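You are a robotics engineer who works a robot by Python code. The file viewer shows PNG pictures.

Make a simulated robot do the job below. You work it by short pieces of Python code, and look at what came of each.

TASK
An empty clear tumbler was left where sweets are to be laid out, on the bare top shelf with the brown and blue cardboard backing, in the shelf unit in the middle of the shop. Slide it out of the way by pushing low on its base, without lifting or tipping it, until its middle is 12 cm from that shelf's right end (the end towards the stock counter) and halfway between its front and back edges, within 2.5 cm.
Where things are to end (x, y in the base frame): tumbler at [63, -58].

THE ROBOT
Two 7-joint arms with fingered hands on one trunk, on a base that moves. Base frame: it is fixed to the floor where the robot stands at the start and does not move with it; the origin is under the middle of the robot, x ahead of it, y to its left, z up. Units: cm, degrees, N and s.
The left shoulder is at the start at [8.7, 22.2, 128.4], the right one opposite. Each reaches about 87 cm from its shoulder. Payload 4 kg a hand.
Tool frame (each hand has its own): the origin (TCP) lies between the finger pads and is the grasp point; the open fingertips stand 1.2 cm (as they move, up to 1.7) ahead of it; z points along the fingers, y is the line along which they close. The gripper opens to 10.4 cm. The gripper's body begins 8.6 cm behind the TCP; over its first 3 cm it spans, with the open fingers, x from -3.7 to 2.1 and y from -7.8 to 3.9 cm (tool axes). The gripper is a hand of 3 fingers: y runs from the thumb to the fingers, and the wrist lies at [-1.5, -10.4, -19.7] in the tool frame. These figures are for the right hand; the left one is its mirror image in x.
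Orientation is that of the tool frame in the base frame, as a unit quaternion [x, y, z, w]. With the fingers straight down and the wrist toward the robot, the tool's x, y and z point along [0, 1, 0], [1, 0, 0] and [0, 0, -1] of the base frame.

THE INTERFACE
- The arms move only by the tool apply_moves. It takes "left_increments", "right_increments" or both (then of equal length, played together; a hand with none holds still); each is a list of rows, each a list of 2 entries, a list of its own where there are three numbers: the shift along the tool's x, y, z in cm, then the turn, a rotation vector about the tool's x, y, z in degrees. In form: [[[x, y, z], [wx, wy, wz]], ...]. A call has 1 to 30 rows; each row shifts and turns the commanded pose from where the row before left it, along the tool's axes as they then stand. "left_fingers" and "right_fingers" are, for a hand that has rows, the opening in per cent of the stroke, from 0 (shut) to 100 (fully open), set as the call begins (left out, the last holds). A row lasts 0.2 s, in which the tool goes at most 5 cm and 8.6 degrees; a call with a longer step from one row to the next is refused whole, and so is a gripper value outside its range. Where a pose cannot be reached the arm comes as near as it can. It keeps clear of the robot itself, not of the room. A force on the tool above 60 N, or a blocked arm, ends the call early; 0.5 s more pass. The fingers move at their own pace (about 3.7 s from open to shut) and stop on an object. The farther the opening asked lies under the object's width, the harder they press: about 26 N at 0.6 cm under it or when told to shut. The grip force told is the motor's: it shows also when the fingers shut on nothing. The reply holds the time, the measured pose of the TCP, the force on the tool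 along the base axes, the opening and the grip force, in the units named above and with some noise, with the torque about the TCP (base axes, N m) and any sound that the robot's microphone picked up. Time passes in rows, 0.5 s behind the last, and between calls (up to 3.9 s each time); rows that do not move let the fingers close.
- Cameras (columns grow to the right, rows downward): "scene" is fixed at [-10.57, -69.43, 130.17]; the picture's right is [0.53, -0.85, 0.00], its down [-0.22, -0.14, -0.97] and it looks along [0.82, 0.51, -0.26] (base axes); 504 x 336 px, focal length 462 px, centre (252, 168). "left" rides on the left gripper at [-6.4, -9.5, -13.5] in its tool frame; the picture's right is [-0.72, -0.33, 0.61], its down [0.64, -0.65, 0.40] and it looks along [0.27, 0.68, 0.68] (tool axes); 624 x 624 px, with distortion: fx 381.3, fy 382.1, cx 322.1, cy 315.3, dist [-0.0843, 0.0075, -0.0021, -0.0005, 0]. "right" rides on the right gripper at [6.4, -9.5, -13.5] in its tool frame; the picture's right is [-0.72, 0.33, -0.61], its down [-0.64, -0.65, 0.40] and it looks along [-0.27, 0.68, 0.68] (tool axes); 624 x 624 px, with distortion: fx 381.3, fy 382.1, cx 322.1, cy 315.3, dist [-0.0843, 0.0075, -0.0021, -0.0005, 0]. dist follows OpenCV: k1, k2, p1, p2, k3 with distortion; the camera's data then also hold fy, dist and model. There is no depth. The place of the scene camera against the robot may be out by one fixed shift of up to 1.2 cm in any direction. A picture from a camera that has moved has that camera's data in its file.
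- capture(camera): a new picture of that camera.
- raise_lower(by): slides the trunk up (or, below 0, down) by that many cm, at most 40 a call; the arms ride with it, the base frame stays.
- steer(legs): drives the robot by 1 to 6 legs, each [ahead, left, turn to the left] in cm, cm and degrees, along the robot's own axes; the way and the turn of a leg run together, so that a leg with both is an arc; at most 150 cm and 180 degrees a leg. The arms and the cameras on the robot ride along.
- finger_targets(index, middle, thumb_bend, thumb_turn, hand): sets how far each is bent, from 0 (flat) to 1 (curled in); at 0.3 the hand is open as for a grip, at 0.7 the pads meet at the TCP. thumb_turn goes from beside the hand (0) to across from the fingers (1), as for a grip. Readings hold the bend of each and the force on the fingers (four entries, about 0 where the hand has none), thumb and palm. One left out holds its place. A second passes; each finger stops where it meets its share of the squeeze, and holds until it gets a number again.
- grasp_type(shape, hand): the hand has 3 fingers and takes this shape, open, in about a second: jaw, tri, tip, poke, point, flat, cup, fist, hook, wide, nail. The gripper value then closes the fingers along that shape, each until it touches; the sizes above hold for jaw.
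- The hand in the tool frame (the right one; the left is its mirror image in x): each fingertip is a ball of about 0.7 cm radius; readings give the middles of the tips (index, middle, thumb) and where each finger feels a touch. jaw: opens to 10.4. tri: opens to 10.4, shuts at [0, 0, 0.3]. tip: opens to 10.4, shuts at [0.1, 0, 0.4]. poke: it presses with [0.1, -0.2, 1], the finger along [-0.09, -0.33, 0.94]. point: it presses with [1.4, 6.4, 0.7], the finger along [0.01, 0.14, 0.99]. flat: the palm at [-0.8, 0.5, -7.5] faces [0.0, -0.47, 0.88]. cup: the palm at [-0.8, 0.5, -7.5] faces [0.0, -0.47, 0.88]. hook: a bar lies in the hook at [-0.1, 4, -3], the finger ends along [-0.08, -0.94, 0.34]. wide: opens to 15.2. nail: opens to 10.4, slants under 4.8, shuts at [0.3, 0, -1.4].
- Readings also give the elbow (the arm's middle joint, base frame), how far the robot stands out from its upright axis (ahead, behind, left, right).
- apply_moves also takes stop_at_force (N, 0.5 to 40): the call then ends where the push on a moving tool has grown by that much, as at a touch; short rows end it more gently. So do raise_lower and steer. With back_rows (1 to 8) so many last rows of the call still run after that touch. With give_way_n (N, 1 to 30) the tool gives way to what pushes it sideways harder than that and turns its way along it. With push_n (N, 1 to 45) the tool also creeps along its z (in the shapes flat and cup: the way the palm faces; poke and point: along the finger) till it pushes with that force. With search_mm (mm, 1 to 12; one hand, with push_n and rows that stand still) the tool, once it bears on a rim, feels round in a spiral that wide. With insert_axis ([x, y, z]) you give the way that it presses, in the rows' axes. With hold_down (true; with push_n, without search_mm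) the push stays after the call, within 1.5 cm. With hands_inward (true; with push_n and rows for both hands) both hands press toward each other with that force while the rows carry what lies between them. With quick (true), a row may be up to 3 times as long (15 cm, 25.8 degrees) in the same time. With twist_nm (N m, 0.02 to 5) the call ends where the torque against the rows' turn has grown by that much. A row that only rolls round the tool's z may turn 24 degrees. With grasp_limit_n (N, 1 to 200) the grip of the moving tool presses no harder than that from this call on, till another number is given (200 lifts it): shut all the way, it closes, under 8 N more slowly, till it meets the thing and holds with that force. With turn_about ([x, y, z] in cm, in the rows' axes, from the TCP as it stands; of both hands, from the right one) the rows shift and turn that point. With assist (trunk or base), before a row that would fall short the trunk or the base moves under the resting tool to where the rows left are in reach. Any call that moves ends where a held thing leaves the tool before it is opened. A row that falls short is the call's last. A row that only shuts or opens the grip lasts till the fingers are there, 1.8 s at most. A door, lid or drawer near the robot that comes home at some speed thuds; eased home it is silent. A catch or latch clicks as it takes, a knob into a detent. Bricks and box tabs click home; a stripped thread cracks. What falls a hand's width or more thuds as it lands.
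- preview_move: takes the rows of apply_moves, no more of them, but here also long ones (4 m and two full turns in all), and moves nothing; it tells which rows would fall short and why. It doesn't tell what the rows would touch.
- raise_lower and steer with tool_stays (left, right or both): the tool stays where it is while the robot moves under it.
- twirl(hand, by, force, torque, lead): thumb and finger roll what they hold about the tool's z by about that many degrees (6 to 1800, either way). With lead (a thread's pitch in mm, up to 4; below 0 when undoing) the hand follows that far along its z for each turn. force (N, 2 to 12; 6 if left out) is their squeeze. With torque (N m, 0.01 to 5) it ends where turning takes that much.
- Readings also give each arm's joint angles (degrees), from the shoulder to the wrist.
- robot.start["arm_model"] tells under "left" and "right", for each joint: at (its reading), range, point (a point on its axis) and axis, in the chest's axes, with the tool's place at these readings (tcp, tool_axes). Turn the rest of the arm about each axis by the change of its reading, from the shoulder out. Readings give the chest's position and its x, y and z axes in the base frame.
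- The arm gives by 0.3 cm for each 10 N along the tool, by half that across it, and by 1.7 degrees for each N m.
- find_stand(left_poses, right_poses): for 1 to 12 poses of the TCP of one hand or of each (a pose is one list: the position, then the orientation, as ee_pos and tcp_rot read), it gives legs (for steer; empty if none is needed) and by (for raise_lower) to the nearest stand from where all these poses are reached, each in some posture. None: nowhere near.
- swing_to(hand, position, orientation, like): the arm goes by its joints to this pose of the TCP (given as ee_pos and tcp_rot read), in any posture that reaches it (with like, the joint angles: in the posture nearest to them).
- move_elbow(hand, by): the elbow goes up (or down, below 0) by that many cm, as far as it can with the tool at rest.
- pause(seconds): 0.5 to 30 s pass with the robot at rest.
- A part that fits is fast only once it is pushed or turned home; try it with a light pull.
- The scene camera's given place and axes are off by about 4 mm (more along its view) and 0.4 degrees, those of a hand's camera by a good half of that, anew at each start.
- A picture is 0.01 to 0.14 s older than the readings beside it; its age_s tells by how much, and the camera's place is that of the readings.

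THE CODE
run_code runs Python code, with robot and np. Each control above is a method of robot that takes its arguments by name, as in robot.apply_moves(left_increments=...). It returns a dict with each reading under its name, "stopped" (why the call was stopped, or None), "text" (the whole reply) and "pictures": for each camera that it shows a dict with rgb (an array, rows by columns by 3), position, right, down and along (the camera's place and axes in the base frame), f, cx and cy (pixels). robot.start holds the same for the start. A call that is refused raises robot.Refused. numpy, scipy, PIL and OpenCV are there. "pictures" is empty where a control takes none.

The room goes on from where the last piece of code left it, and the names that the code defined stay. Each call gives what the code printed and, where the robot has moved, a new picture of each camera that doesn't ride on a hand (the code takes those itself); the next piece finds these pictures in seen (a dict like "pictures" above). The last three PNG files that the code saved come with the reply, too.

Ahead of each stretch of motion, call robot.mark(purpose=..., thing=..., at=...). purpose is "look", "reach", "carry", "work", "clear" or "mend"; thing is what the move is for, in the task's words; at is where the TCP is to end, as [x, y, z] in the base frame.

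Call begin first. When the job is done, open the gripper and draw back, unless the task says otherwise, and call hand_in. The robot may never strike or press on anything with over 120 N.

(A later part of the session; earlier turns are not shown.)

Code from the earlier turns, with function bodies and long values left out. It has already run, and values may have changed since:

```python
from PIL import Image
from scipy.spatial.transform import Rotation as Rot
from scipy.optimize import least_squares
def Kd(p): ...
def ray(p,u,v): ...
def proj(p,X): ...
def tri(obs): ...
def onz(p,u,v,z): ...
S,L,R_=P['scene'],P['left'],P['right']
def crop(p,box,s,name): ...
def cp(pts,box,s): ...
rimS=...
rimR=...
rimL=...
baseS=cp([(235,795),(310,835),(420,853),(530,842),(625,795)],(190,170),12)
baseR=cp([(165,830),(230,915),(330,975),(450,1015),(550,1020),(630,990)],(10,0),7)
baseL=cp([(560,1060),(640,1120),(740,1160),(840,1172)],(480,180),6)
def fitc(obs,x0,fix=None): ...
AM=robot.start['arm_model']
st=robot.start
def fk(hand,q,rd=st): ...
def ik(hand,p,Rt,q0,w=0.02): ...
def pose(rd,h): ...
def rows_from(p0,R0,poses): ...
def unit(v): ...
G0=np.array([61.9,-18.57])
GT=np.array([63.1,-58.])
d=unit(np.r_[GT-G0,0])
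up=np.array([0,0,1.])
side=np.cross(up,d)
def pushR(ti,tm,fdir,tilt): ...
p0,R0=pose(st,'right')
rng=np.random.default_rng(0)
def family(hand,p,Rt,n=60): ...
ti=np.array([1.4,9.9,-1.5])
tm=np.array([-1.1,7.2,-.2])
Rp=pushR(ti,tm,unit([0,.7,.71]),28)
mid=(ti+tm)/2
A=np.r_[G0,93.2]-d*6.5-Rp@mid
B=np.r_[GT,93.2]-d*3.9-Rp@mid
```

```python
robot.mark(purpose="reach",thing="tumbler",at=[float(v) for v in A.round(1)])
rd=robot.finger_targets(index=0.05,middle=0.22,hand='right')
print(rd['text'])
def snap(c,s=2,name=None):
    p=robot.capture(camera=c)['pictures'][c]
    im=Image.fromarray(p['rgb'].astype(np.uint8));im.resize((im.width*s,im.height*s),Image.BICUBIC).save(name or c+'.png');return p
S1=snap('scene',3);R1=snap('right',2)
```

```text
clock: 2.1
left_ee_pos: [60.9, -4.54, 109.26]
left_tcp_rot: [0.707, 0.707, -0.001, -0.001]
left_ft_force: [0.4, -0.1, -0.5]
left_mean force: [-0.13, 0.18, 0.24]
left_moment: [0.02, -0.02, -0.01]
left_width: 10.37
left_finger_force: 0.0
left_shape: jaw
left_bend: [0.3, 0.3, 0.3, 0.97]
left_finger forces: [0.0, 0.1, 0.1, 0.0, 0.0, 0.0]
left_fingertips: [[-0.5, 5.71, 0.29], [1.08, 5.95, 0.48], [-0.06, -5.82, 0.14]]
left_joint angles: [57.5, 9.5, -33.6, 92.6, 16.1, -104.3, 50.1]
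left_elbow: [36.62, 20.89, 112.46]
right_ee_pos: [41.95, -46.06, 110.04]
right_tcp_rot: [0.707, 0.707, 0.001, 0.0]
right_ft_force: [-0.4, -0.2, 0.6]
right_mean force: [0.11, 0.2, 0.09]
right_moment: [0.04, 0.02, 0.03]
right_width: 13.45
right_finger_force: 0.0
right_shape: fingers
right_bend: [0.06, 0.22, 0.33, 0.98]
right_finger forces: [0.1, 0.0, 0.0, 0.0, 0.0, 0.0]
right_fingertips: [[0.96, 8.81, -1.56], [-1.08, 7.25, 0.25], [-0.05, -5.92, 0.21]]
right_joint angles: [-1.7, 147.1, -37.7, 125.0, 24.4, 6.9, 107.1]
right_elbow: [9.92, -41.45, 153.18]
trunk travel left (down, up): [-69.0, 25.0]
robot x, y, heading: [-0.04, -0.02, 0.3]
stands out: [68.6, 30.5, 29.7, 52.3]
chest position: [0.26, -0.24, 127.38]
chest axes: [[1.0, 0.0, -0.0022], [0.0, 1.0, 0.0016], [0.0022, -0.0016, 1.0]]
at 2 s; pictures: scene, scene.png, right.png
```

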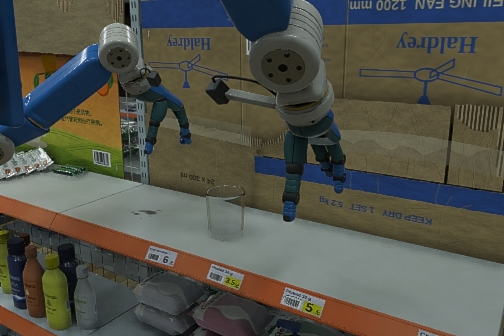

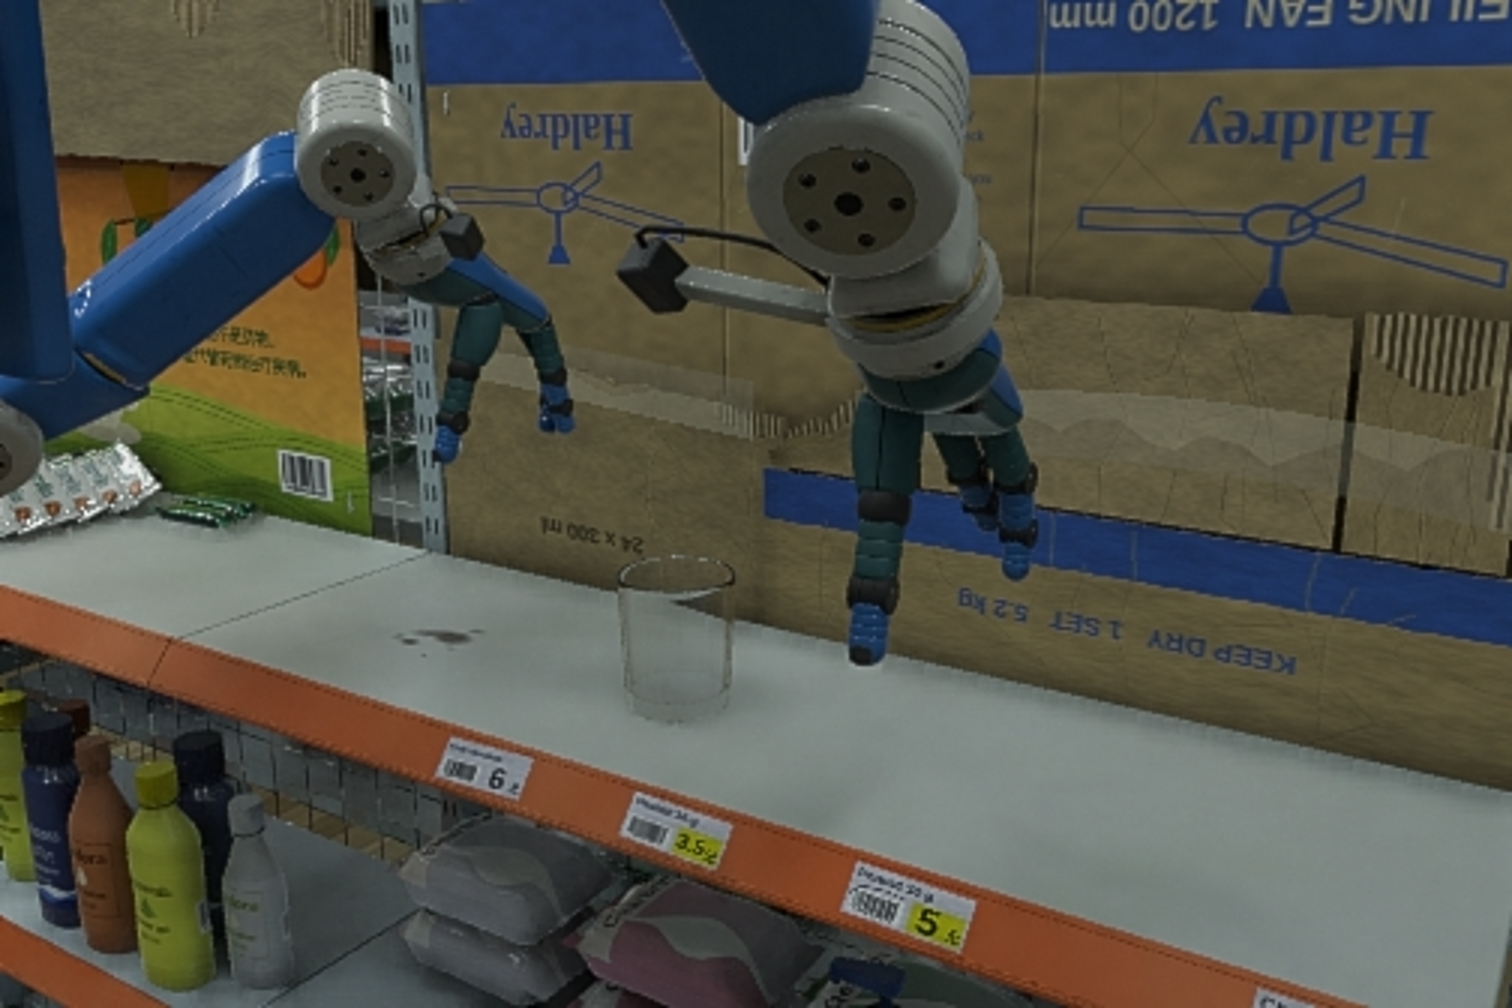

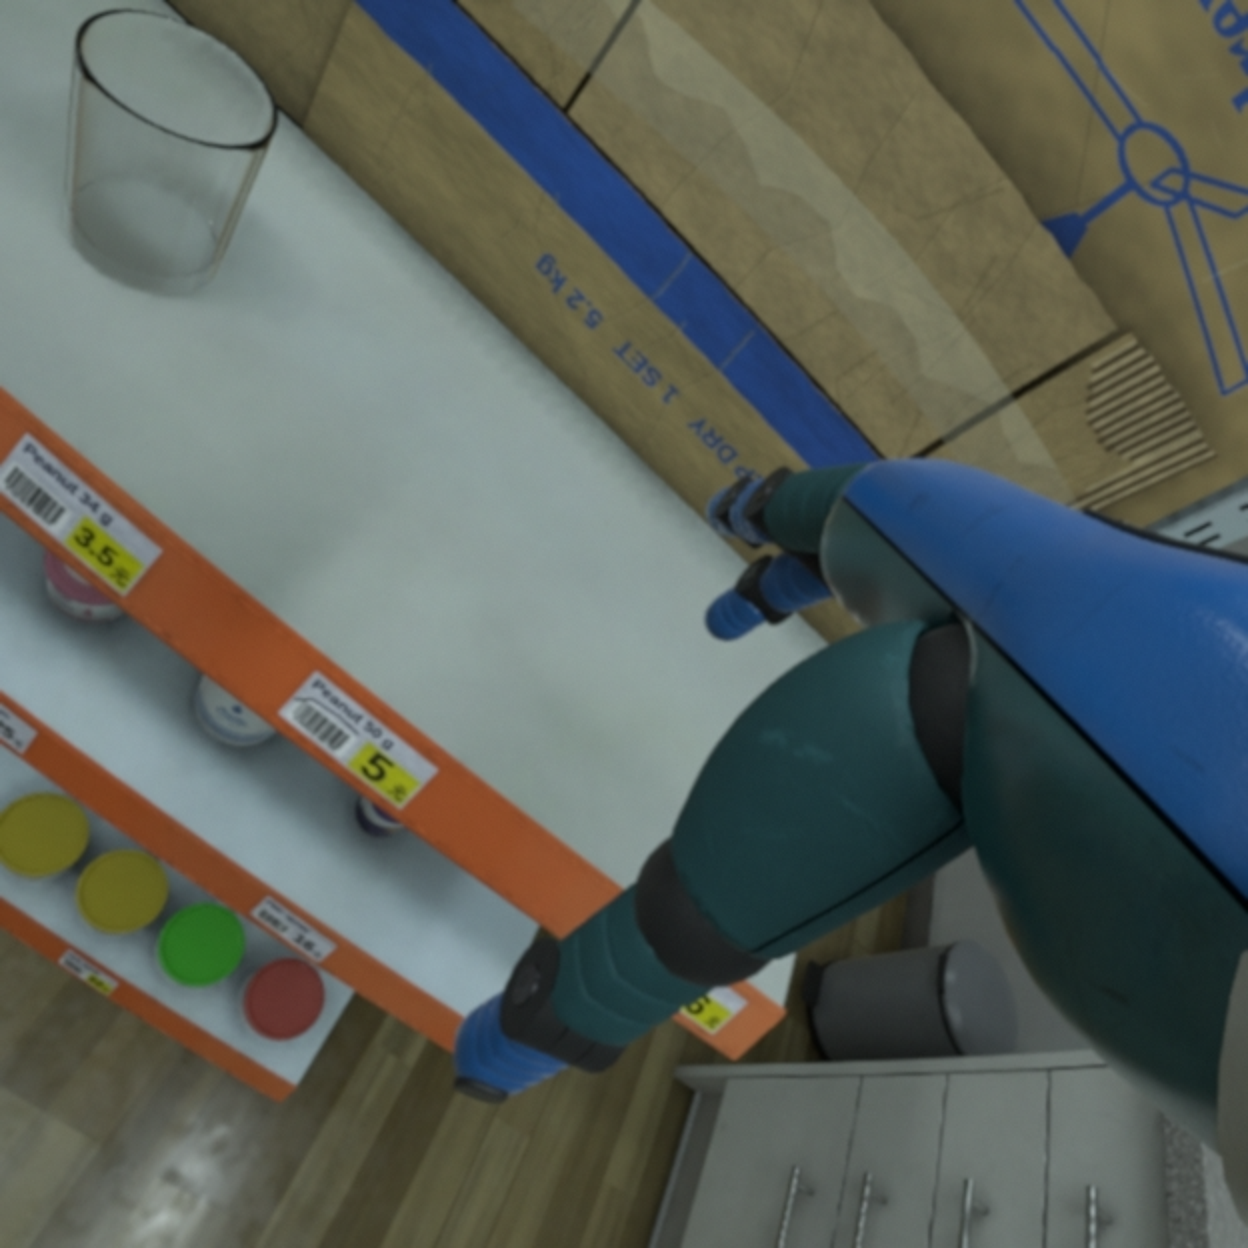

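```python
p0,R0=pose(rd,'right')
tt=lambda X:(R0.T@(np.array(X)-p0)).round(2)
for nm,s_,r_ in [('m tip',(1015,566),(726,620)),('m dip',(1018,537),(762,590)),('i pip',(974,490),(775,503)),('i dip',(992,518),(742,510)),('th tip',(866,650),(487,1068))]:
    X,e=tri([(S1,s_[0]/3-.33,s_[1]/3-.33),(R1,r_[0]/2-.25,r_[1]/2-.25)]);print(nm,tt(X),e)
tips=np.array(rd['right_fingertips']);W=tips@R0.T+p0
print(proj(S1,W)*3+1,proj(R1,W)*2+.5)
ti,tm,th=tips;mid=(ti+tm)/2
for fd in ([0,.45,.89],):
  for tilt in (20,25,30):
    Rp=pushR(ti,tm,unit(fd),tilt)
    A=np.r_[G0,93.2]-d*6.5-Rp@mid;B=np.r_[GT,93.2]-d*4.1-Rp@mid
    print(tilt,'rot',np.degrees(Rot.from_matrix(R0.T@Rp).magnitude()).round(),'A',A,'B',B,'thumb',A+Rp@th,'cam',A+Rp@[6.4,-9.5,-13.5],'wrist',A+Rp@[-1.5,-10.4,-19.7],'mcp',A+Rp@[0,3,-8])
    print(Rp)
Rp=pushR(ti,tm,unit([0,.45,.89]),22)
A=np.r_[G0,93.2]-d*6.5-Rp@mid;B=np.r_[GT,93.2]-d*4.1-Rp@mid
for nm,p,Rt in [('A+10',A+[0,0,10],Rp),('A',A,Rp),('B',B,Rp)]:
    print(nm)
    for el,q in family('right',p,Rt,30)[::2]: print('  ',el.round(),q.round())
```

```text
m tip [-0.75  6.29 -0.49] [0.05, 0.05]
m dip [-0.7   6.64 -1.83] [0.07, 0.07]
i pip [ 1.33  6.18 -4.09] [0.25, 0.25]
i dip [ 1.11  7.92 -2.26] [0.16, 0.16]
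th tip [ 0.28 -6.54 -0.31] [0.11, 0.11]
[[1003.34  525.25]
 [1029.21  576.02]
 [ 882.66  657.81]] [[ 730.98  511.16]
 [ 723.22  617.27]
 [ 497.52 1044.19]]
20 rot 61.0 A [57.19 -5.87 95.67] B [ 58.46 -47.7   95.67] thumb [53.95 -1.37 97.75] cam [ 64.06   5.37 107.49] wrist [ 62.19   0.92 116.34] mcp [ 63.36  -8.26 101.07]
[[ 0.63  0.52 -0.58]
 [ 0.64 -0.77  0.01]
 [-0.44 -0.38 -0.82]]
25 rot 62.0 A [57.18 -5.68 95.11] B [ 58.45 -47.51  95.11] thumb [53.94 -1.01 96.78] cam [ 64.03   6.55 105.92] wrist [ 62.13   2.88 115.12] mcp [ 63.34  -7.59 100.71]
[[ 0.63  0.52 -0.57]
 [ 0.6  -0.8  -0.06]
 [-0.49 -0.31 -0.82]]
30 rot 64.0 A [57.18 -5.54 94.53] B [ 58.45 -47.37  94.53] thumb [53.94 -0.74 95.79] cam [ 64.     7.59 104.26] wrist [ 62.08   4.73 113.74] mcp [ 63.32  -6.95 100.3 ]
[[ 0.63  0.52 -0.57]
 [ 0.56 -0.82 -0.13]
 [-0.54 -0.24 -0.81]]
A+10
   [ 41. -22. 128.] [  86.   23.  -75.   61.   79. -115.   94.]
   [ 41. -23. 128.] [  86.   23.  -76.   61. -101.  115.  -86.]
   [ 41. -22. 128.] [  86.   23.  -76.   61.   80. -115.   94.]
   [ 41. -22. 132.] [ 95.  24. -92.  61. -85. 106. -85.]
   [ 40. -19. 137.] [ 106.   21. -114.   61.  115.  -94.   92.]
   [ 38. -12. 141.] [ 119.   10. -143.   60.  -35.   81.  -99.]
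A
   [ 40. -21. 122.] [  77.   17.  -75.   54. -110.  109.  -87.]
   [ 41. -19. 129.] [  93.   16. -108.   54.  -78.   92.  -86.]
B
   [ 33. -31. 110.] [  46.   19.   24.   57.  -31. -104.   16.]
   [ 33. -31. 110.] [  46.   19.   24.   57.  -30. -104.   16.]
   [ 33. -31. 110.] [  45.   21.   20.   57.  -26. -105.   18.]
   [ 31. -40. 114.] [  45.   42.  -19.   57. -161.  107. -141.]
   [ 32. -43. 119.] [  52.   53.  -45.   58. -136.  100. -130.]
   [ 32. -43. 123.] [  62.   58.  -69.   58. -118.   92. -124.]
   [ 36. -39. 133.] [  90.   54. -130.   58.  104.  -69.   59.]
   [ 37. -36. 134.] [  96.   48. -147.   58.  -61.   61. -124.]
at 2 s; pictures: none, as the robot has not moved
```

```python
def mkR(tilt,roll):
    Rm=pushR(ti,tm,unit([0,.45,.89]),tilt)
    return Rot.from_rotvec(d*np.radians(roll)).as_matrix()@Rm
Rp=mkR(30,10)
A=np.r_[G0,93.4]-d*6.5-Rp@mid;B=np.r_[GT,93.4]-d*4.1-Rp@mid
print('A',A,'tips',A+tips@Rp.T,'cam',A+Rp@[6.4,-9.5,-13.5],'wrist',A+Rp@[-1.5,-10.4,-19.7])
def slerp(Ra,Rb,s): return Ra@Rot.from_rotvec(s*Rot.from_matrix(Ra.T@Rb).as_rotvec()).as_matrix()
q0=np.array(rd['right_joint angles'])
for el,q in family('right',A,Rp,20): print('  A',el.round(),q.round())
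for Wp,s in [([46,-38,110],.4),([48,-35,110],.6),([45,-30,110],.6),(A+[0,0,12],1)]:
    Wp=np.array(Wp,float);Rw=slerp(R0,Rp,s)
    for like in ([70,75,-85,105,80,-65,80],[85,75,-100,105,90,-55,85]):
        q1,e=ik('right',Wp,Rw,np.array(like,float),w=0.01)
        print(Wp,s,q1.round(),round(e,2),'elbow',fk('right',q1)[2][3].round(),'cam',(Wp+Rw@[6.4,-9.5,-13.5]).round())
        print('    ',[fk('right',q0+(q1-q0)*u)[0].round().tolist() for u in np.linspace(0,1,7)])
```

```text
A [57.01 -5.55 93.96] tips [[ 63.25 -12.03  93.67]
 [ 60.16 -12.12  93.13]
 [ 53.6   -0.75  94.66]] cam [ 62.03   7.53 104.79] wrist [ 58.5    4.63 113.78]
  A [ 29.  -8. 108.] [  48.  -21.    4.   59.  -50. -115.   54.]
  A [ 29.  -7. 109.] [  49.  -23.    7.   59.  -54. -114.   53.]
  A [ 29.  -7. 109.] [  49.  -23.    7.   59.  -54. -114.   53.]
  A [ 29.  -7. 109.] [  49.  -23.    7.   59.  -54. -114.   53.]
  A [ 29.  -7. 109.] [  49.  -23.    7.   59.  -54. -114.   53.]
  A [ 39. -21. 118.] [  70.   14.  -68.   61.   50. -115.  100.]
  A [ 39. -21. 118.] [  70.   14.  -68.   61.   50. -115.  100.]
  A [ 39. -21. 118.] [  70.   14.  -68.   61.   50. -115.  100.]
  A [ 40. -21. 120.] [  74.   16.  -76.   61.   59. -111.  103.]
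  A [ 40. -21. 121.] [  75.   16.  -78.   61. -119.  110.  -76.]
  A [ 40. -21. 121.] [  76.   16.  -79.   61.   62. -109.  104.]
  A [ 41. -19. 126.] [ 86.  16. -97.  61. -99.  99. -72.]
  A [ 41. -18. 129.] [  93.   15. -109.   61.  -87.   92.  -72.]
  A [ 41. -18. 129.] [  93.   15. -110.   61.  -86.   92.  -72.]
  A [ 41. -17. 130.] [  95.   14. -113.   61.  -82.   89.  -72.]
  A [ 38.  -9. 135.] [ 110.    0. -147.   60.  -45.   71.  -82.]
[ 46. -38. 110.] 0.4 [ 76. 103. -79. 131.  67. -72.  70.] 0.0 elbow [ 14. -53. 138.] cam [ 42. -27. 123.]
     [[42.0, -46.0, 110.0], [44.0, -49.0, 112.0], [46.0, -50.0, 113.0], [47.0, -49.0, 112.0], [48.0, -46.0, 110.0], [47.0, -42.0, 110.0], [46.0, -38.0, 110.0]]
[ 46. -38. 110.] 0.4 [ 92. 104. -96. 131.  67. -71.  71.] 0.0 elbow [ 14. -52. 139.] cam [ 42. -27. 123.]
     [[42.0, -46.0, 110.0], [44.0, -49.0, 112.0], [45.0, -51.0, 113.0], [46.0, -50.0, 111.0], [47.0, -46.0, 110.0], [47.0, -42.0, 109.0], [46.0, -38.0, 110.0]]
[ 48. -35. 110.] 0.6 [ 82.  90. -81. 125.  69. -88.  82.] 0.0 elbow [ 21. -51. 137.] cam [ 47. -23. 123.]
     [[42.0, -46.0, 110.0], [45.0, -49.0, 112.0], [47.0, -51.0, 112.0], [49.0, -49.0, 110.0], [50.0, -45.0, 108.0], [50.0, -40.0, 108.0], [48.0, -35.0, 110.0]]
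[ 48. -35. 110.] 0.6 [  98.   90. -100.  125.   71.  -83.   84.] 0.0 elbow [ 21. -50. 140.] cam [ 47. -23. 123.]
     [[42.0, -46.0, 110.0], [45.0, -50.0, 112.0], [47.0, -51.0, 111.0], [48.0, -49.0, 109.0], [50.0, -44.0, 107.0], [50.0, -39.0, 107.0], [48.0, -35.0, 110.0]]
[ 45. -30. 110.] 0.6 [ 84.  86. -81. 132.  71. -94.  92.] 0.0 elbow [ 23. -50. 137.] cam [ 44. -18. 123.]
     [[42.0, -46.0, 110.0], [45.0, -48.0, 112.0], [47.0, -48.0, 111.0], [49.0, -45.0, 109.0], [49.0, -40.0, 107.0], [48.0, -34.0, 108.0], [45.0, -30.0, 110.0]]
[ 45. -30. 110.] 0.6 [ 100.   86. -100.  132.   72.  -87.   94.] 0.0 elbow [ 23. -49. 140.] cam [ 44. -18. 123.]
     [[42.0, -46.0, 110.0], [45.0, -49.0, 112.0], [47.0, -48.0, 110.0], [48.0, -45.0, 108.0], [49.0, -39.0, 107.0], [48.0, -33.0, 107.0], [45.0, -30.0, 110.0]]
[ 57.01  -5.55 105.96] 1 [  95.   23.  -91.   69.   86. -109.  107.] 0.0 elbow [ 41. -21. 133.] cam [ 62.   8. 117.]
     [[42.0, -46.0, 110.0], [49.0, -53.0, 110.0], [55.0, -54.0, 105.0], [60.0, -46.0, 98.0], [63.0, -31.0, 96.0], [62.0, -17.0, 99.0], [57.0, -6.0, 106.0]]
[ 57.01  -5.55 105.96] 1 [ 103.   22. -104.   69.   98. -100.  106.] 0.0 elbow [ 40. -20. 136.] cam [ 62.   8. 117.]
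     [[42.0, -46.0, 110.0], [49.0, -53.0, 110.0], [54.0, -53.0, 103.0], [60.0, -43.0, 96.0], [62.0, -28.0, 95.0], [61.0, -15.0, 98.0], [57.0, -6.0, 106.0]]
at 2 s; pictures: none, as the robot has not moved
```

```python
Wp=np.array([48,-35,110.]);Rw=slerp(R0,Rp,.6)
robot.mark(purpose="reach",thing="tumbler",at=Wp.tolist())
rd=robot.swing_to(hand='right',position=Wp.tolist(),orientation=Rot.from_matrix(Rw).as_quat().tolist(),like=[90,90,-90,125,70,-85,83])
print(rd['text'])
S2=snap('scene',3);R2=snap('right',2);L2=snap('left',1)
```

```text
clock: 5.4
left_ee_pos: [60.89, -4.54, 109.27]
left_tcp_rot: [0.707, 0.707, -0.001, -0.001]
left_ft_force: [0.5, 0.1, 0.0]
left_moment: [-0.01, -0.02, 0.0]
left_width: 10.37
left_finger_force: 0.1
left_shape: jaw
left_bend: [0.3, 0.3, 0.3, 0.97]
left_finger forces: [0.0, 0.0, 0.0, 0.1, 0.0, 0.1]
left_fingertips: [[-0.5, 5.71, 0.29], [1.08, 5.95, 0.48], [-0.06, -5.82, 0.14]]
left_joint angles: [57.5, 9.5, -33.6, 92.6, 16.1, -104.4, 50.2]
left_elbow: [36.62, 20.89, 112.46]
right_ee_pos: [48.04, -34.97, 110.09]
right_tcp_rot: [0.866, 0.481, -0.139, -0.005]
right_ft_force: [0.9, 0.0, 0.2]
right_moment: [0.0, -0.01, -0.02]
right_width: 13.82
right_finger_force: 0.0
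right_shape: fingers
right_bend: [0.04, 0.22, 0.34, 0.99]
right_finger forces: [0.0, 0.0, 0.0, 0.2, 0.0, 0.1]
right_fingertips: [[1.06, 9.22, -1.94], [-1.08, 7.33, 0.15], [-0.05, -5.92, 0.21]]
right_joint angles: [86.6, 90.5, -86.4, 125.7, 69.7, -86.9, 82.9]
right_elbow: [21.08, -50.63, 137.72]
trunk travel left (down, up): [-69.0, 25.0]
robot x, y, heading: [-0.04, -0.02, 0.3]
stands out: [68.6, 30.5, 29.8, 58.5]
chest position: [0.3, -0.23, 127.36]
chest axes: [[1.0, 0.0, -0.0025], [0.0, 1.0, 0.0016], [0.0025, -0.0016, 1.0]]
at 5 s; pictures: scene, scene.png, right.png, left.png
```

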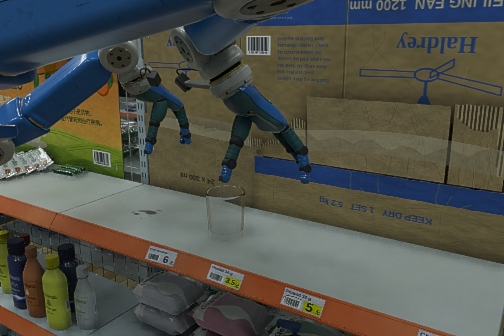

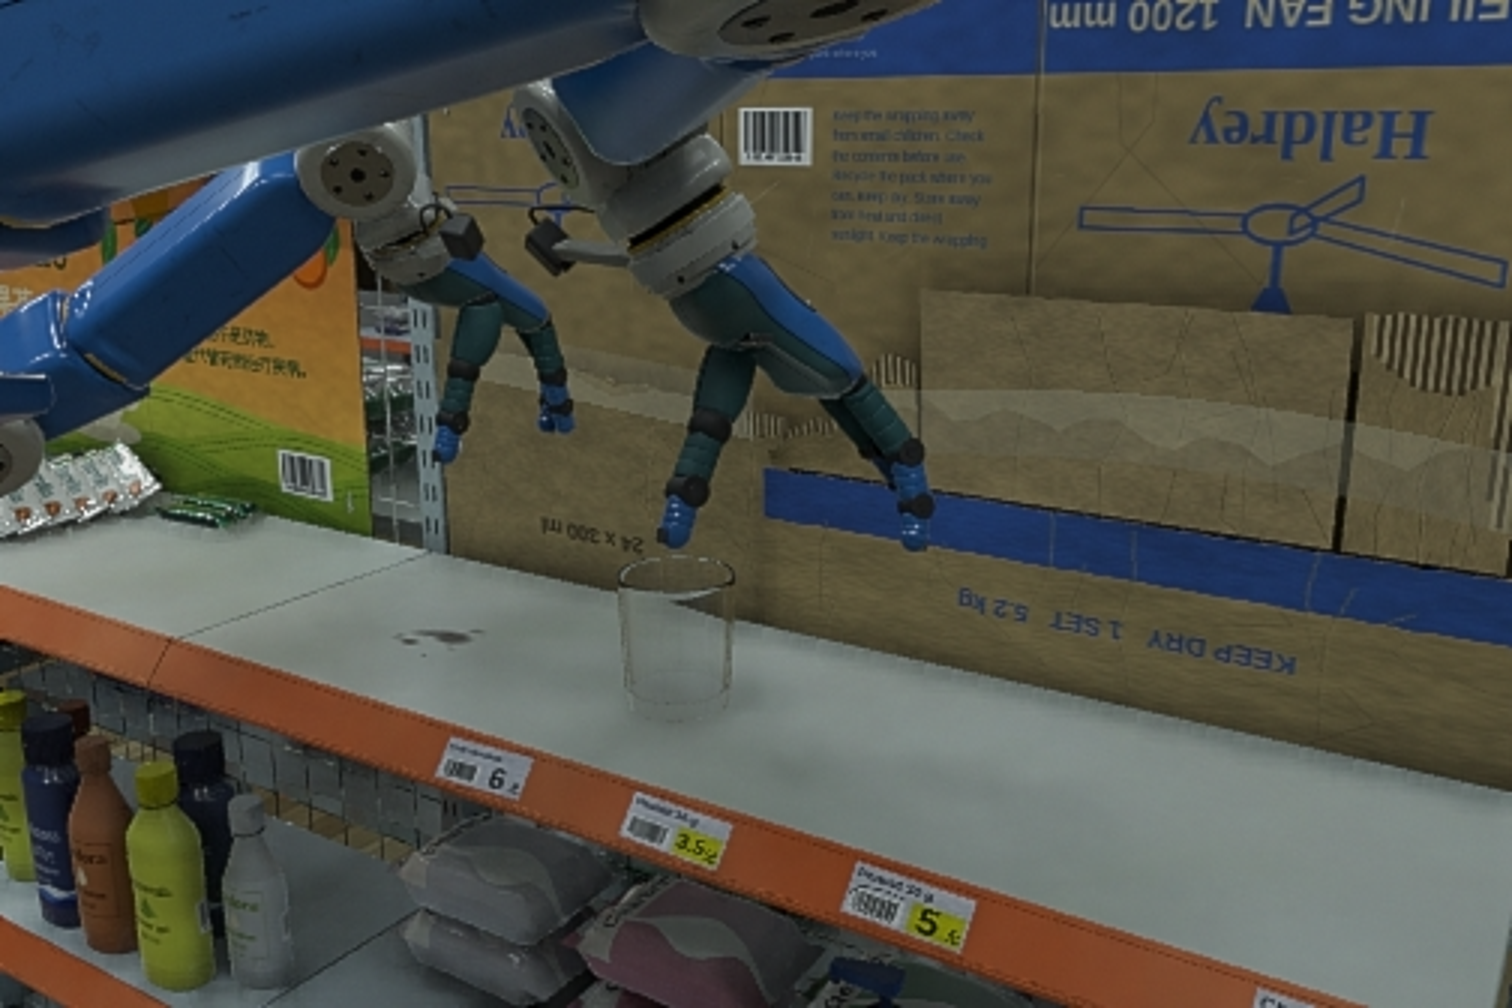

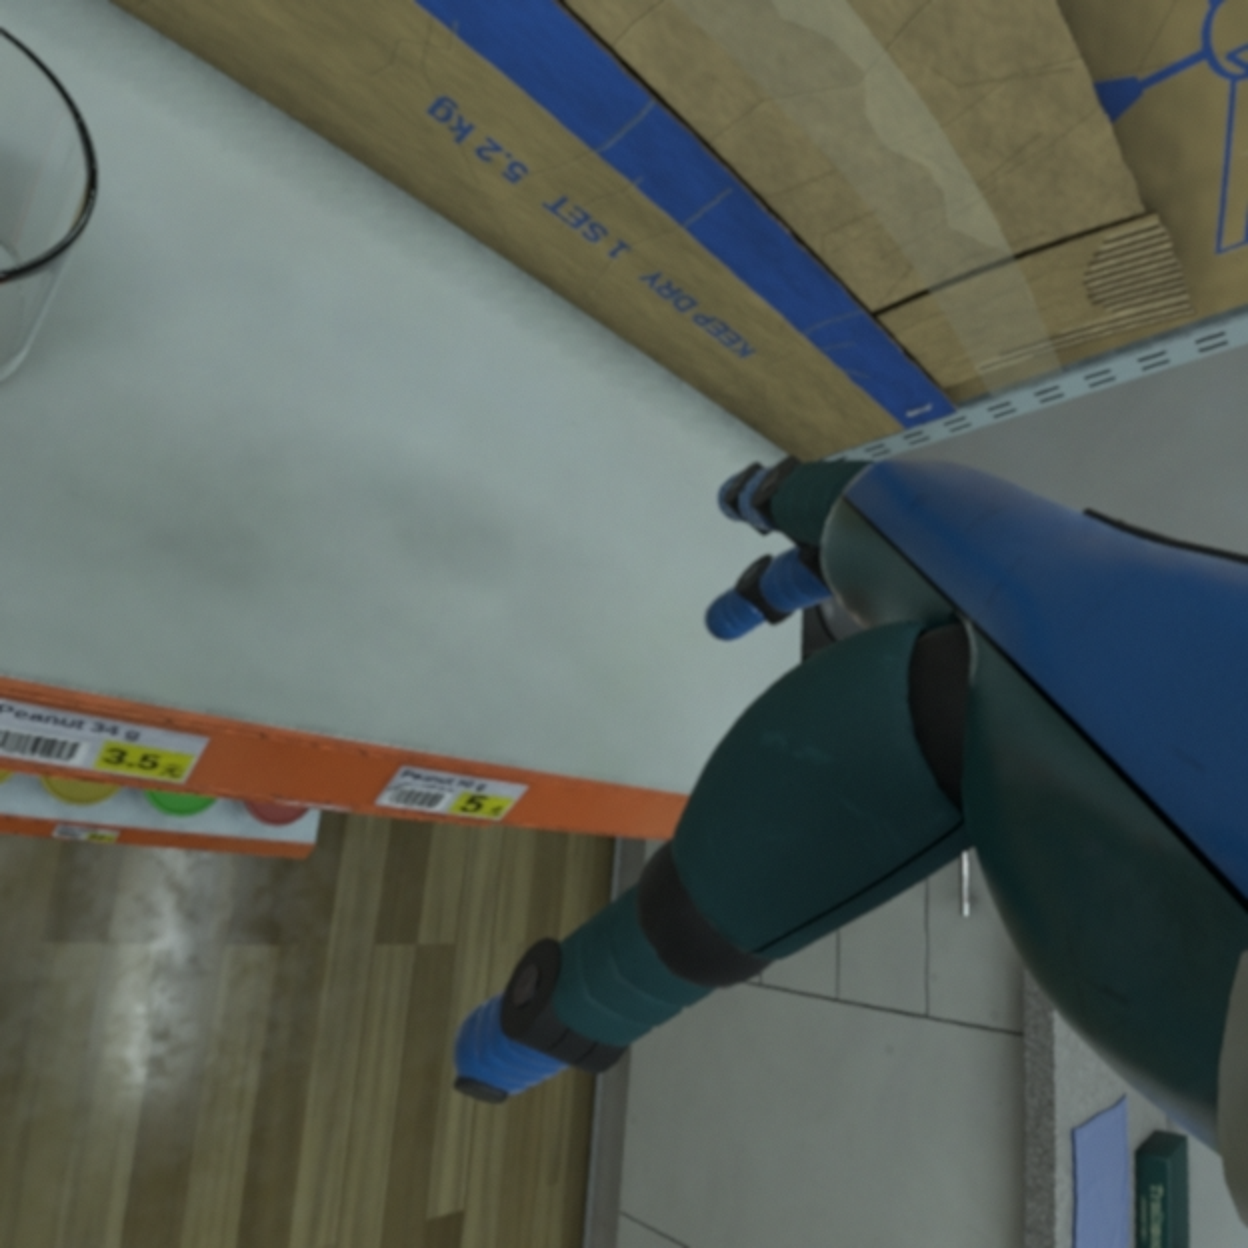

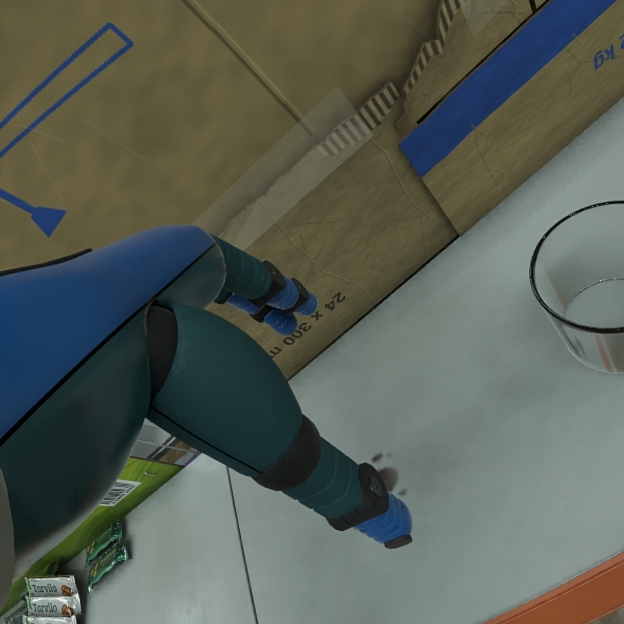

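```python
p0,R0=pose(rd,'right');tips=np.array(rd['right_fingertips']);ti,tm,th=tips;mid=(ti+tm)/2
W=tips@R0.T+p0;pp=proj(S2,W)*3+1;print(pp)
off=pp[1]-np.array([914,538])
def ontoolx(p,u,v,x):
    o,r=ray(p,u,v);o=R0.T@(o-p0);r=R0.T@r;return o+r*(x-o[0])/r[0]
J=[ontoolx(S2,(u+off[0]-1)/3,(v+off[1]-1)/3,x) for u,v,x in [(914,538,-1.08),(916,507,-1.15),(907,455,-1.3),(850,385,-1.5)]]
print(np.array(J))
crop(S2,(260,110,330,195),12,'a.png')
Ji=[ti,ti-2*unit([0,.55,.83]),np.array([1.3,6.4,-5.2])]
for tilt,roll in [(30,10),(30,15),(33,15),(35,12),(36,15),(38,12)]:
    Rp=mkR(tilt,roll);T=np.r_[G0,93.4]-d*4.07-Rp@mid
    def gap(X,r):
        w=T+Rp@X;h=w[2]-91.7
        return (round(np.hypot(*(w[:2]-G0))-r-(3.64+.05*h),2),round(h,1))
    print(tilt,roll,'mid',[gap(X,r) for X,r in zip(J,[.7,.88,.98,1.3])],'idx',[gap(X,r) for X,r in zip(Ji,[.7,.88,.98])],'thumb',T+Rp@th,'wrist',T+Rp@[-1.5,-10.4,-19.7])
print('end',[onz(R2,u/2,v/2,91.7) for u,v in [(803,615),(802,660)]],'front',[onz(R2,u/2,v/2,91.7) for u,v in [(0,676),(686,795)]],'back',[onz(R2,u/2,v/2,91.7) for u,v in [(110,0),(790,455)]])
print('label',tri([(R2,402/2,766/2),(R_,312/2,669/2)]),tri([(R2,529/2,786/2),(R_,435/2,768/2)]),tri([(R2,209/2,738/2),(R_,157/2,549/2)]))
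```

```text
[[936.34 504.55]
 [927.95 543.03]
 [689.59 539.43]]
[[-1.08  7.33  0.15]
 [-1.15  7.36 -1.49]
 [-1.3   6.63 -4.2 ]
 [-1.5   2.95 -7.62]]
30 10 mid [(np.float64(0.02), np.float64(1.4)), (np.float64(-0.32), np.float64(2.9)), (np.float64(0.19), np.float64(5.5)), (np.float64(3.03), np.float64(9.2))] idx [(np.float64(-0.01), np.float64(2.0)), (np.float64(0.79), np.float64(3.7)), (np.float64(2.23), np.float64(5.3))] thumb [52.8  -3.54 94.82] wrist [ 57.9    1.98 113.85]
30 15 mid [(np.float64(0.01), np.float64(1.2)), (np.float64(-0.29), np.float64(2.8)), (np.float64(0.23), np.float64(5.4)), (np.float64(3.14), np.float64(9.1))] idx [(np.float64(-0.03), np.float64(2.2)), (np.float64(0.73), np.float64(3.8)), (np.float64(2.16), np.float64(5.4))] thumb [52.71 -3.54 94.06] wrist [ 56.13   1.92 113.47]
33 15 mid [(np.float64(0.02), np.float64(1.2)), (np.float64(-0.22), np.float64(2.8)), (np.float64(0.43), np.float64(5.4)), (np.float64(3.53), np.float64(8.9))] idx [(np.float64(-0.03), np.float64(2.2)), (np.float64(0.81), np.float64(3.8)), (np.float64(2.33), np.float64(5.3))] thumb [52.86 -3.4  93.49] wrist [ 56.33   2.99 112.61]
35 12 mid [(np.float64(0.02), np.float64(1.3)), (np.float64(-0.19), np.float64(2.8)), (np.float64(0.53), np.float64(5.3)), (np.float64(3.71), np.float64(8.8))] idx [(np.float64(-0.02), np.float64(2.1)), (np.float64(0.91), np.float64(3.6)), (np.float64(2.49), np.float64(5.1))] thumb [52.96 -3.32 93.55] wrist [ 57.46   3.71 112.22]
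36 15 mid [(np.float64(0.02), np.float64(1.2)), (np.float64(-0.15), np.float64(2.8)), (np.float64(0.62), np.float64(5.3)), (np.float64(3.9), np.float64(8.6))] idx [(np.float64(-0.03), np.float64(2.2)), (np.float64(0.9), np.float64(3.7)), (np.float64(2.5), np.float64(5.1))] thumb [53.01 -3.29 92.91] wrist [ 56.55   4.01 111.69]
38 12 mid [(np.float64(0.02), np.float64(1.3)), (np.float64(-0.13), np.float64(2.8)), (np.float64(0.72), np.float64(5.3)), (np.float64(4.08), np.float64(8.5))] idx [(np.float64(-0.02), np.float64(2.1)), (np.float64(0.99), np.float64(3.6)), (np.float64(2.65), np.float64(4.9))] thumb [53.08 -3.24 92.96] wrist [ 57.63   4.69 111.26]
end [array([ 64.2 , -70.34,  91.7 ]), array([ 60.65, -70.26,  91.7 ])] front [array([ 50.15, -24.26,  91.7 ]), array([ 49.62, -57.93,  91.7 ])] back [array([ 77.69, -20.48,  91.7 ]), array([ 77.  , -68.41,  91.7 ])]
label (array([ 49.2 , -39.26,  91.58]), [0.02, 0.02]) (array([ 49.03, -46.27,  91.57]), [0.01, 0.01]) (array([ 49.25, -31.22,  91.37]), [0.02, 0.02])
at 5 s; pictures: a.png
```

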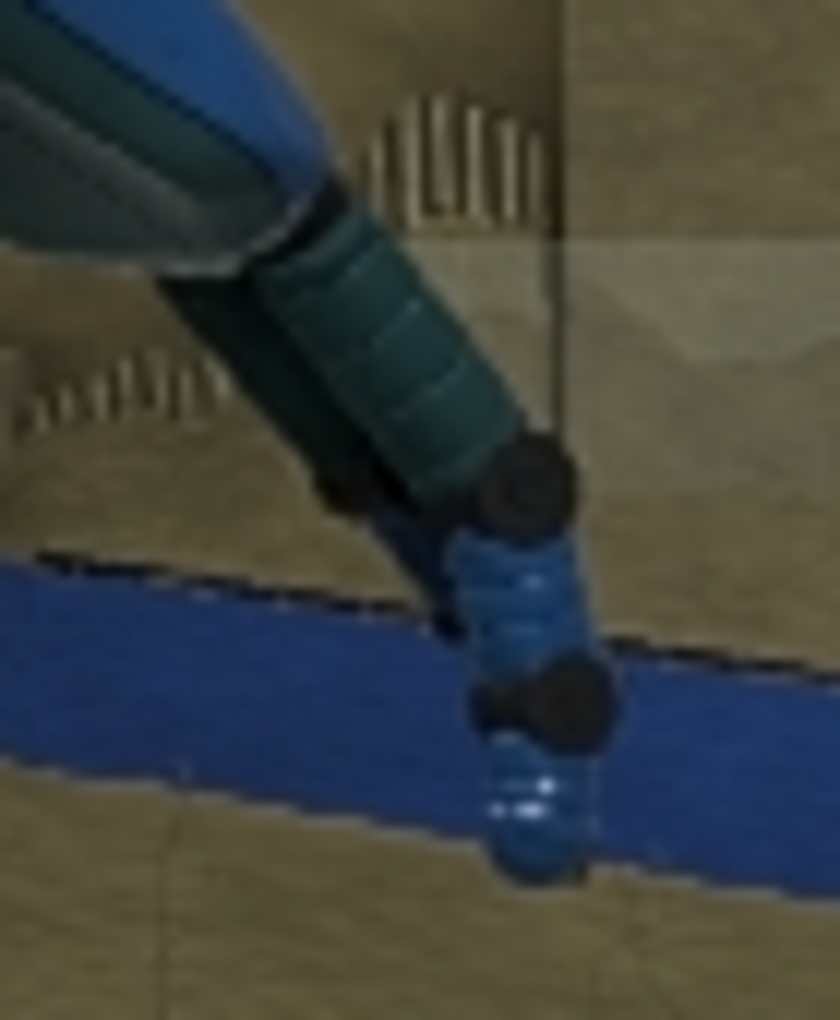

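```python
from scipy.interpolate import CubicSpline
Rp=Rot.from_euler('z',3,degrees=True).as_matrix()@mkR(35,9)
dip=J[1]
def place(Rp,G,back=0,zt=92.9):
    # TCP pose such that index tip and middle end joint touch a tumbler at G
    a=Rp@ti;b=Rp@dip;z=zt-(Rp@tm)[2]
    ra=3.64+.05*(z+a[2]-91.7)+.7;rb=3.64+.05*(z+b[2]-91.7)+.88
    s=least_squares(lambda c:[np.hypot(*(c-a[:2]))-ra,np.hypot(*(c-b[:2]))-rb],((a+b)/2+4*d)[:2]).x
    return np.r_[G-s,z]-d*back,[(np.r_[X[:2]-s,0]@side).round(2) for X in (a,b,Rp@tm)]
for yaw in (-4,0,4):
    print(yaw,place(Rot.from_euler('z',yaw,degrees=True).as_matrix()@mkR(35,9),G0))
Rp=mkR(35,9)
C0,_=place(Rp,G0);B,_=place(Rp,GT);A=C0-d*2.5+[0,0,1.2]
print(A,C0,B,'thumb',C0+Rp@th)
def ease(n):
    u=np.arange(1,n+1)/n;return u*u*(3-2*u)
def spline(pts,ss):
    pts=np.array(pts,float);t=np.r_[0,np.cumsum(np.linalg.norm(np.diff(pts,axis=0),axis=1))];t/=t[-1]
    return CubicSpline(t,pts,bc_type='natural')(ss)
n=22;ss=ease(n)
path=spline([Wp,[49.5,-19,108.5],A+[-3.5,-0.5,8],A],ss)
posesR=[(p,slerp(Rw,Rp,min(1,s/.95))) for p,s in zip(path,ss)]
pl,Rl=pose(rd,'left');pl1=np.array([50,25,111.]);sl=np.r_[ease(14),np.ones(n-14)]
posesL=[(pl+(pl1-pl)*s,Rl) for s in sl]
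def glassdist(X,G=G0):
    return np.hypot(max(np.hypot(*(X[:2]-G))-4.15,0),max(X[2]-101,0))
for (p,Rm),(q,_) in zip(posesR,posesL):
    rp=[p+Rm@X for X in (ti,tm,th,np.array([6.4,-9.5,-13.5]),np.array([-1.5,-10.4,-19.7]))]
    lp=[q+Rl@np.array(X) for X in ([0,6,0],[0,-6,0],[-6.4,-9.5,-13.5],[1.5,-10.4,-19.7],[0,-2,-10])]
    print(p,round(min(glassdist(X) for X in rp),1),round(min(np.linalg.norm(a-b) for a in rp for b in lp),1))
rowsR=rows_from(Wp,Rw,posesR);rowsL=rows_from(pl,Rl,posesL)
ext=[(C0+(B-C0)*s,Rp) for s in np.linspace(0,1,7)]
r=robot.preview_move(right_increments=rows_from(Wp,Rw,posesR+ext),left_increments=rows_from(pl,Rl,posesL+[posesL[-1]]*7));print(r['text'])
```

```text
-4 (array([56.99, -7.54, 93.29]), [np.float64(1.72), np.float64(-1.03), np.float64(-1.77)])
0 (array([56.23, -7.91, 93.29]), [np.float64(1.43), np.float64(-1.34), np.float64(-2.07)])
4 (array([55.5 , -8.33, 93.29]), [np.float64(1.13), np.float64(-1.65), np.float64(-2.35)])
[56.16 -5.41 94.49] [56.23 -7.91 93.29] [ 57.43 -47.34  93.29] thumb [52.65 -3.21 93.77]
[ 48.02 -34.77 109.99] 19.0 12.9
[ 48.07 -34.13 109.95] 18.5 13.2
[ 48.15 -33.1  109.9 ] 17.7 13.6
[ 48.26 -31.72 109.82] 16.6 14.3
[ 48.4  -30.04 109.72] 15.3 15.2
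[ 48.57 -28.08 109.58] 13.8 16.1
[ 48.77 -25.87 109.39] 12.2 17.2
[ 49.01 -23.43 109.13] 10.6 18.2
[ 49.29 -20.78 108.78] 9.0 19.1
[ 49.63 -17.93 108.31] 7.7 19.7
[ 50.02 -14.99 107.7 ] 6.8 20.1
[ 50.5  -12.16 106.89] 6.0 20.5
[ 51.05  -9.65 105.84] 5.0 20.1
[ 51.69  -7.63 104.55] 4.0 19.1
[ 52.41  -6.22 103.02] 3.4 17.5
[ 53.19  -5.45 101.3 ] 3.0 16.5
[53.96 -5.16 99.54] 3.1 16.4
[54.68 -5.14 97.9 ] 2.9 16.8
[55.29 -5.22 96.49] 2.8 17.4
[55.76 -5.32 95.41] 2.7 17.9
[56.05 -5.39 94.73] 2.7 18.3
[56.16 -5.41 94.49] 2.7 18.5
every row is in reach
left fingertips at the last pose, as now bent (base frame): [[55.8, 24.5, 110.8], [55.9, 26.2, 110.7], [44.1, 25.1, 110.9]]
right fingertips at the last pose, as now bent (base frame): [[64.4, -53.8, 93.4], [60.9, -53.9, 92.9], [53.9, -42.6, 93.8]]
at 5 s; pictures: scene
```

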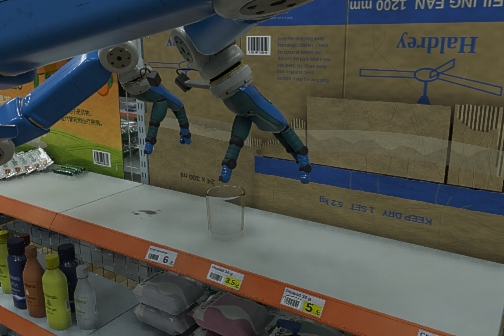

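```python
robot.mark(purpose="reach",thing="tumbler",at=A.round(1).tolist())
rd=robot.apply_moves(right_increments=rowsR,left_increments=rowsL)
print(rd['text'])
p,Rm=pose(rd,'right');print('err',p-A,np.degrees(Rot.from_matrix(Rm@Rp.T).as_rotvec()));print(np.array(rd['right_fingertips'])@Rm.T+p)
S3=snap('scene',3);R3=snap('right',2);L3=snap('left',1)
```

```text
clock: 10.8
left_ee_pos: [50.1, 24.92, 111.19]
left_tcp_rot: [0.707, 0.707, -0.001, 0.0]
left_ft_force: [0.1, -0.4, 0.5]
left_moment: [0.0, -0.01, -0.01]
left_width: 10.37
left_finger_force: 0.1
left_shape: jaw
left_bend: [0.3, 0.3, 0.3, 0.97]
left_finger forces: [0.0, 0.0, 0.0, 0.0, 0.0, 0.1]
left_fingertips: [[-0.5, 5.71, 0.29], [1.08, 5.95, 0.48], [-0.06, -5.82, 0.14]]
left_joint angles: [28.1, 56.4, -8.9, 131.6, 49.6, -100.1, 45.6]
left_elbow: [22.16, 47.19, 113.84]
right_ee_pos: [56.21, -5.44, 94.43]
right_tcp_rot: [0.914, 0.311, -0.258, 0.032]
right_ft_force: [-0.7, -0.1, -0.5]
right_moment: [-0.03, -0.01, -0.02]
right_width: 13.82
right_finger_force: 0.1
right_shape: fingers
right_bend: [0.04, 0.22, 0.34, 0.99]
right_finger forces: [0.0, 0.1, 0.0, 0.0, 0.1, 0.1]
right_fingertips: [[1.06, 9.22, -1.94], [-1.08, 7.33, 0.15], [-0.05, -5.92, 0.21]]
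right_joint angles: [91.0, 13.3, -105.3, 60.3, 88.3, -98.8, 106.0]
right_elbow: [40.82, -17.11, 128.01]
left joints allow a turn about the tool's z of: [220.0, -110.0]
right joints allow a turn about the tool's z of: [30.0, -160.0]
trunk travel left (down, up): [-69.0, 25.0]
robot x, y, heading: [-0.04, -0.02, 0.3]
stands out: [64.1, 30.5, 55.7, 31.1]
chest position: [0.41, 0.08, 127.4]
chest axes: [[1.0, 0.0, -0.0028], [0.0, 1.0, -0.0016], [0.0028, 0.0016, 1.0]]
err [ 0.05 -0.03 -0.06] [-0.27 -0.15  0.17]
[[ 63.2  -11.85  94.65]
 [ 59.7  -11.97  94.08]
 [ 52.62  -0.75  94.88]]
at 11 s; pictures: scene, scene.png, right.png, left.png
```

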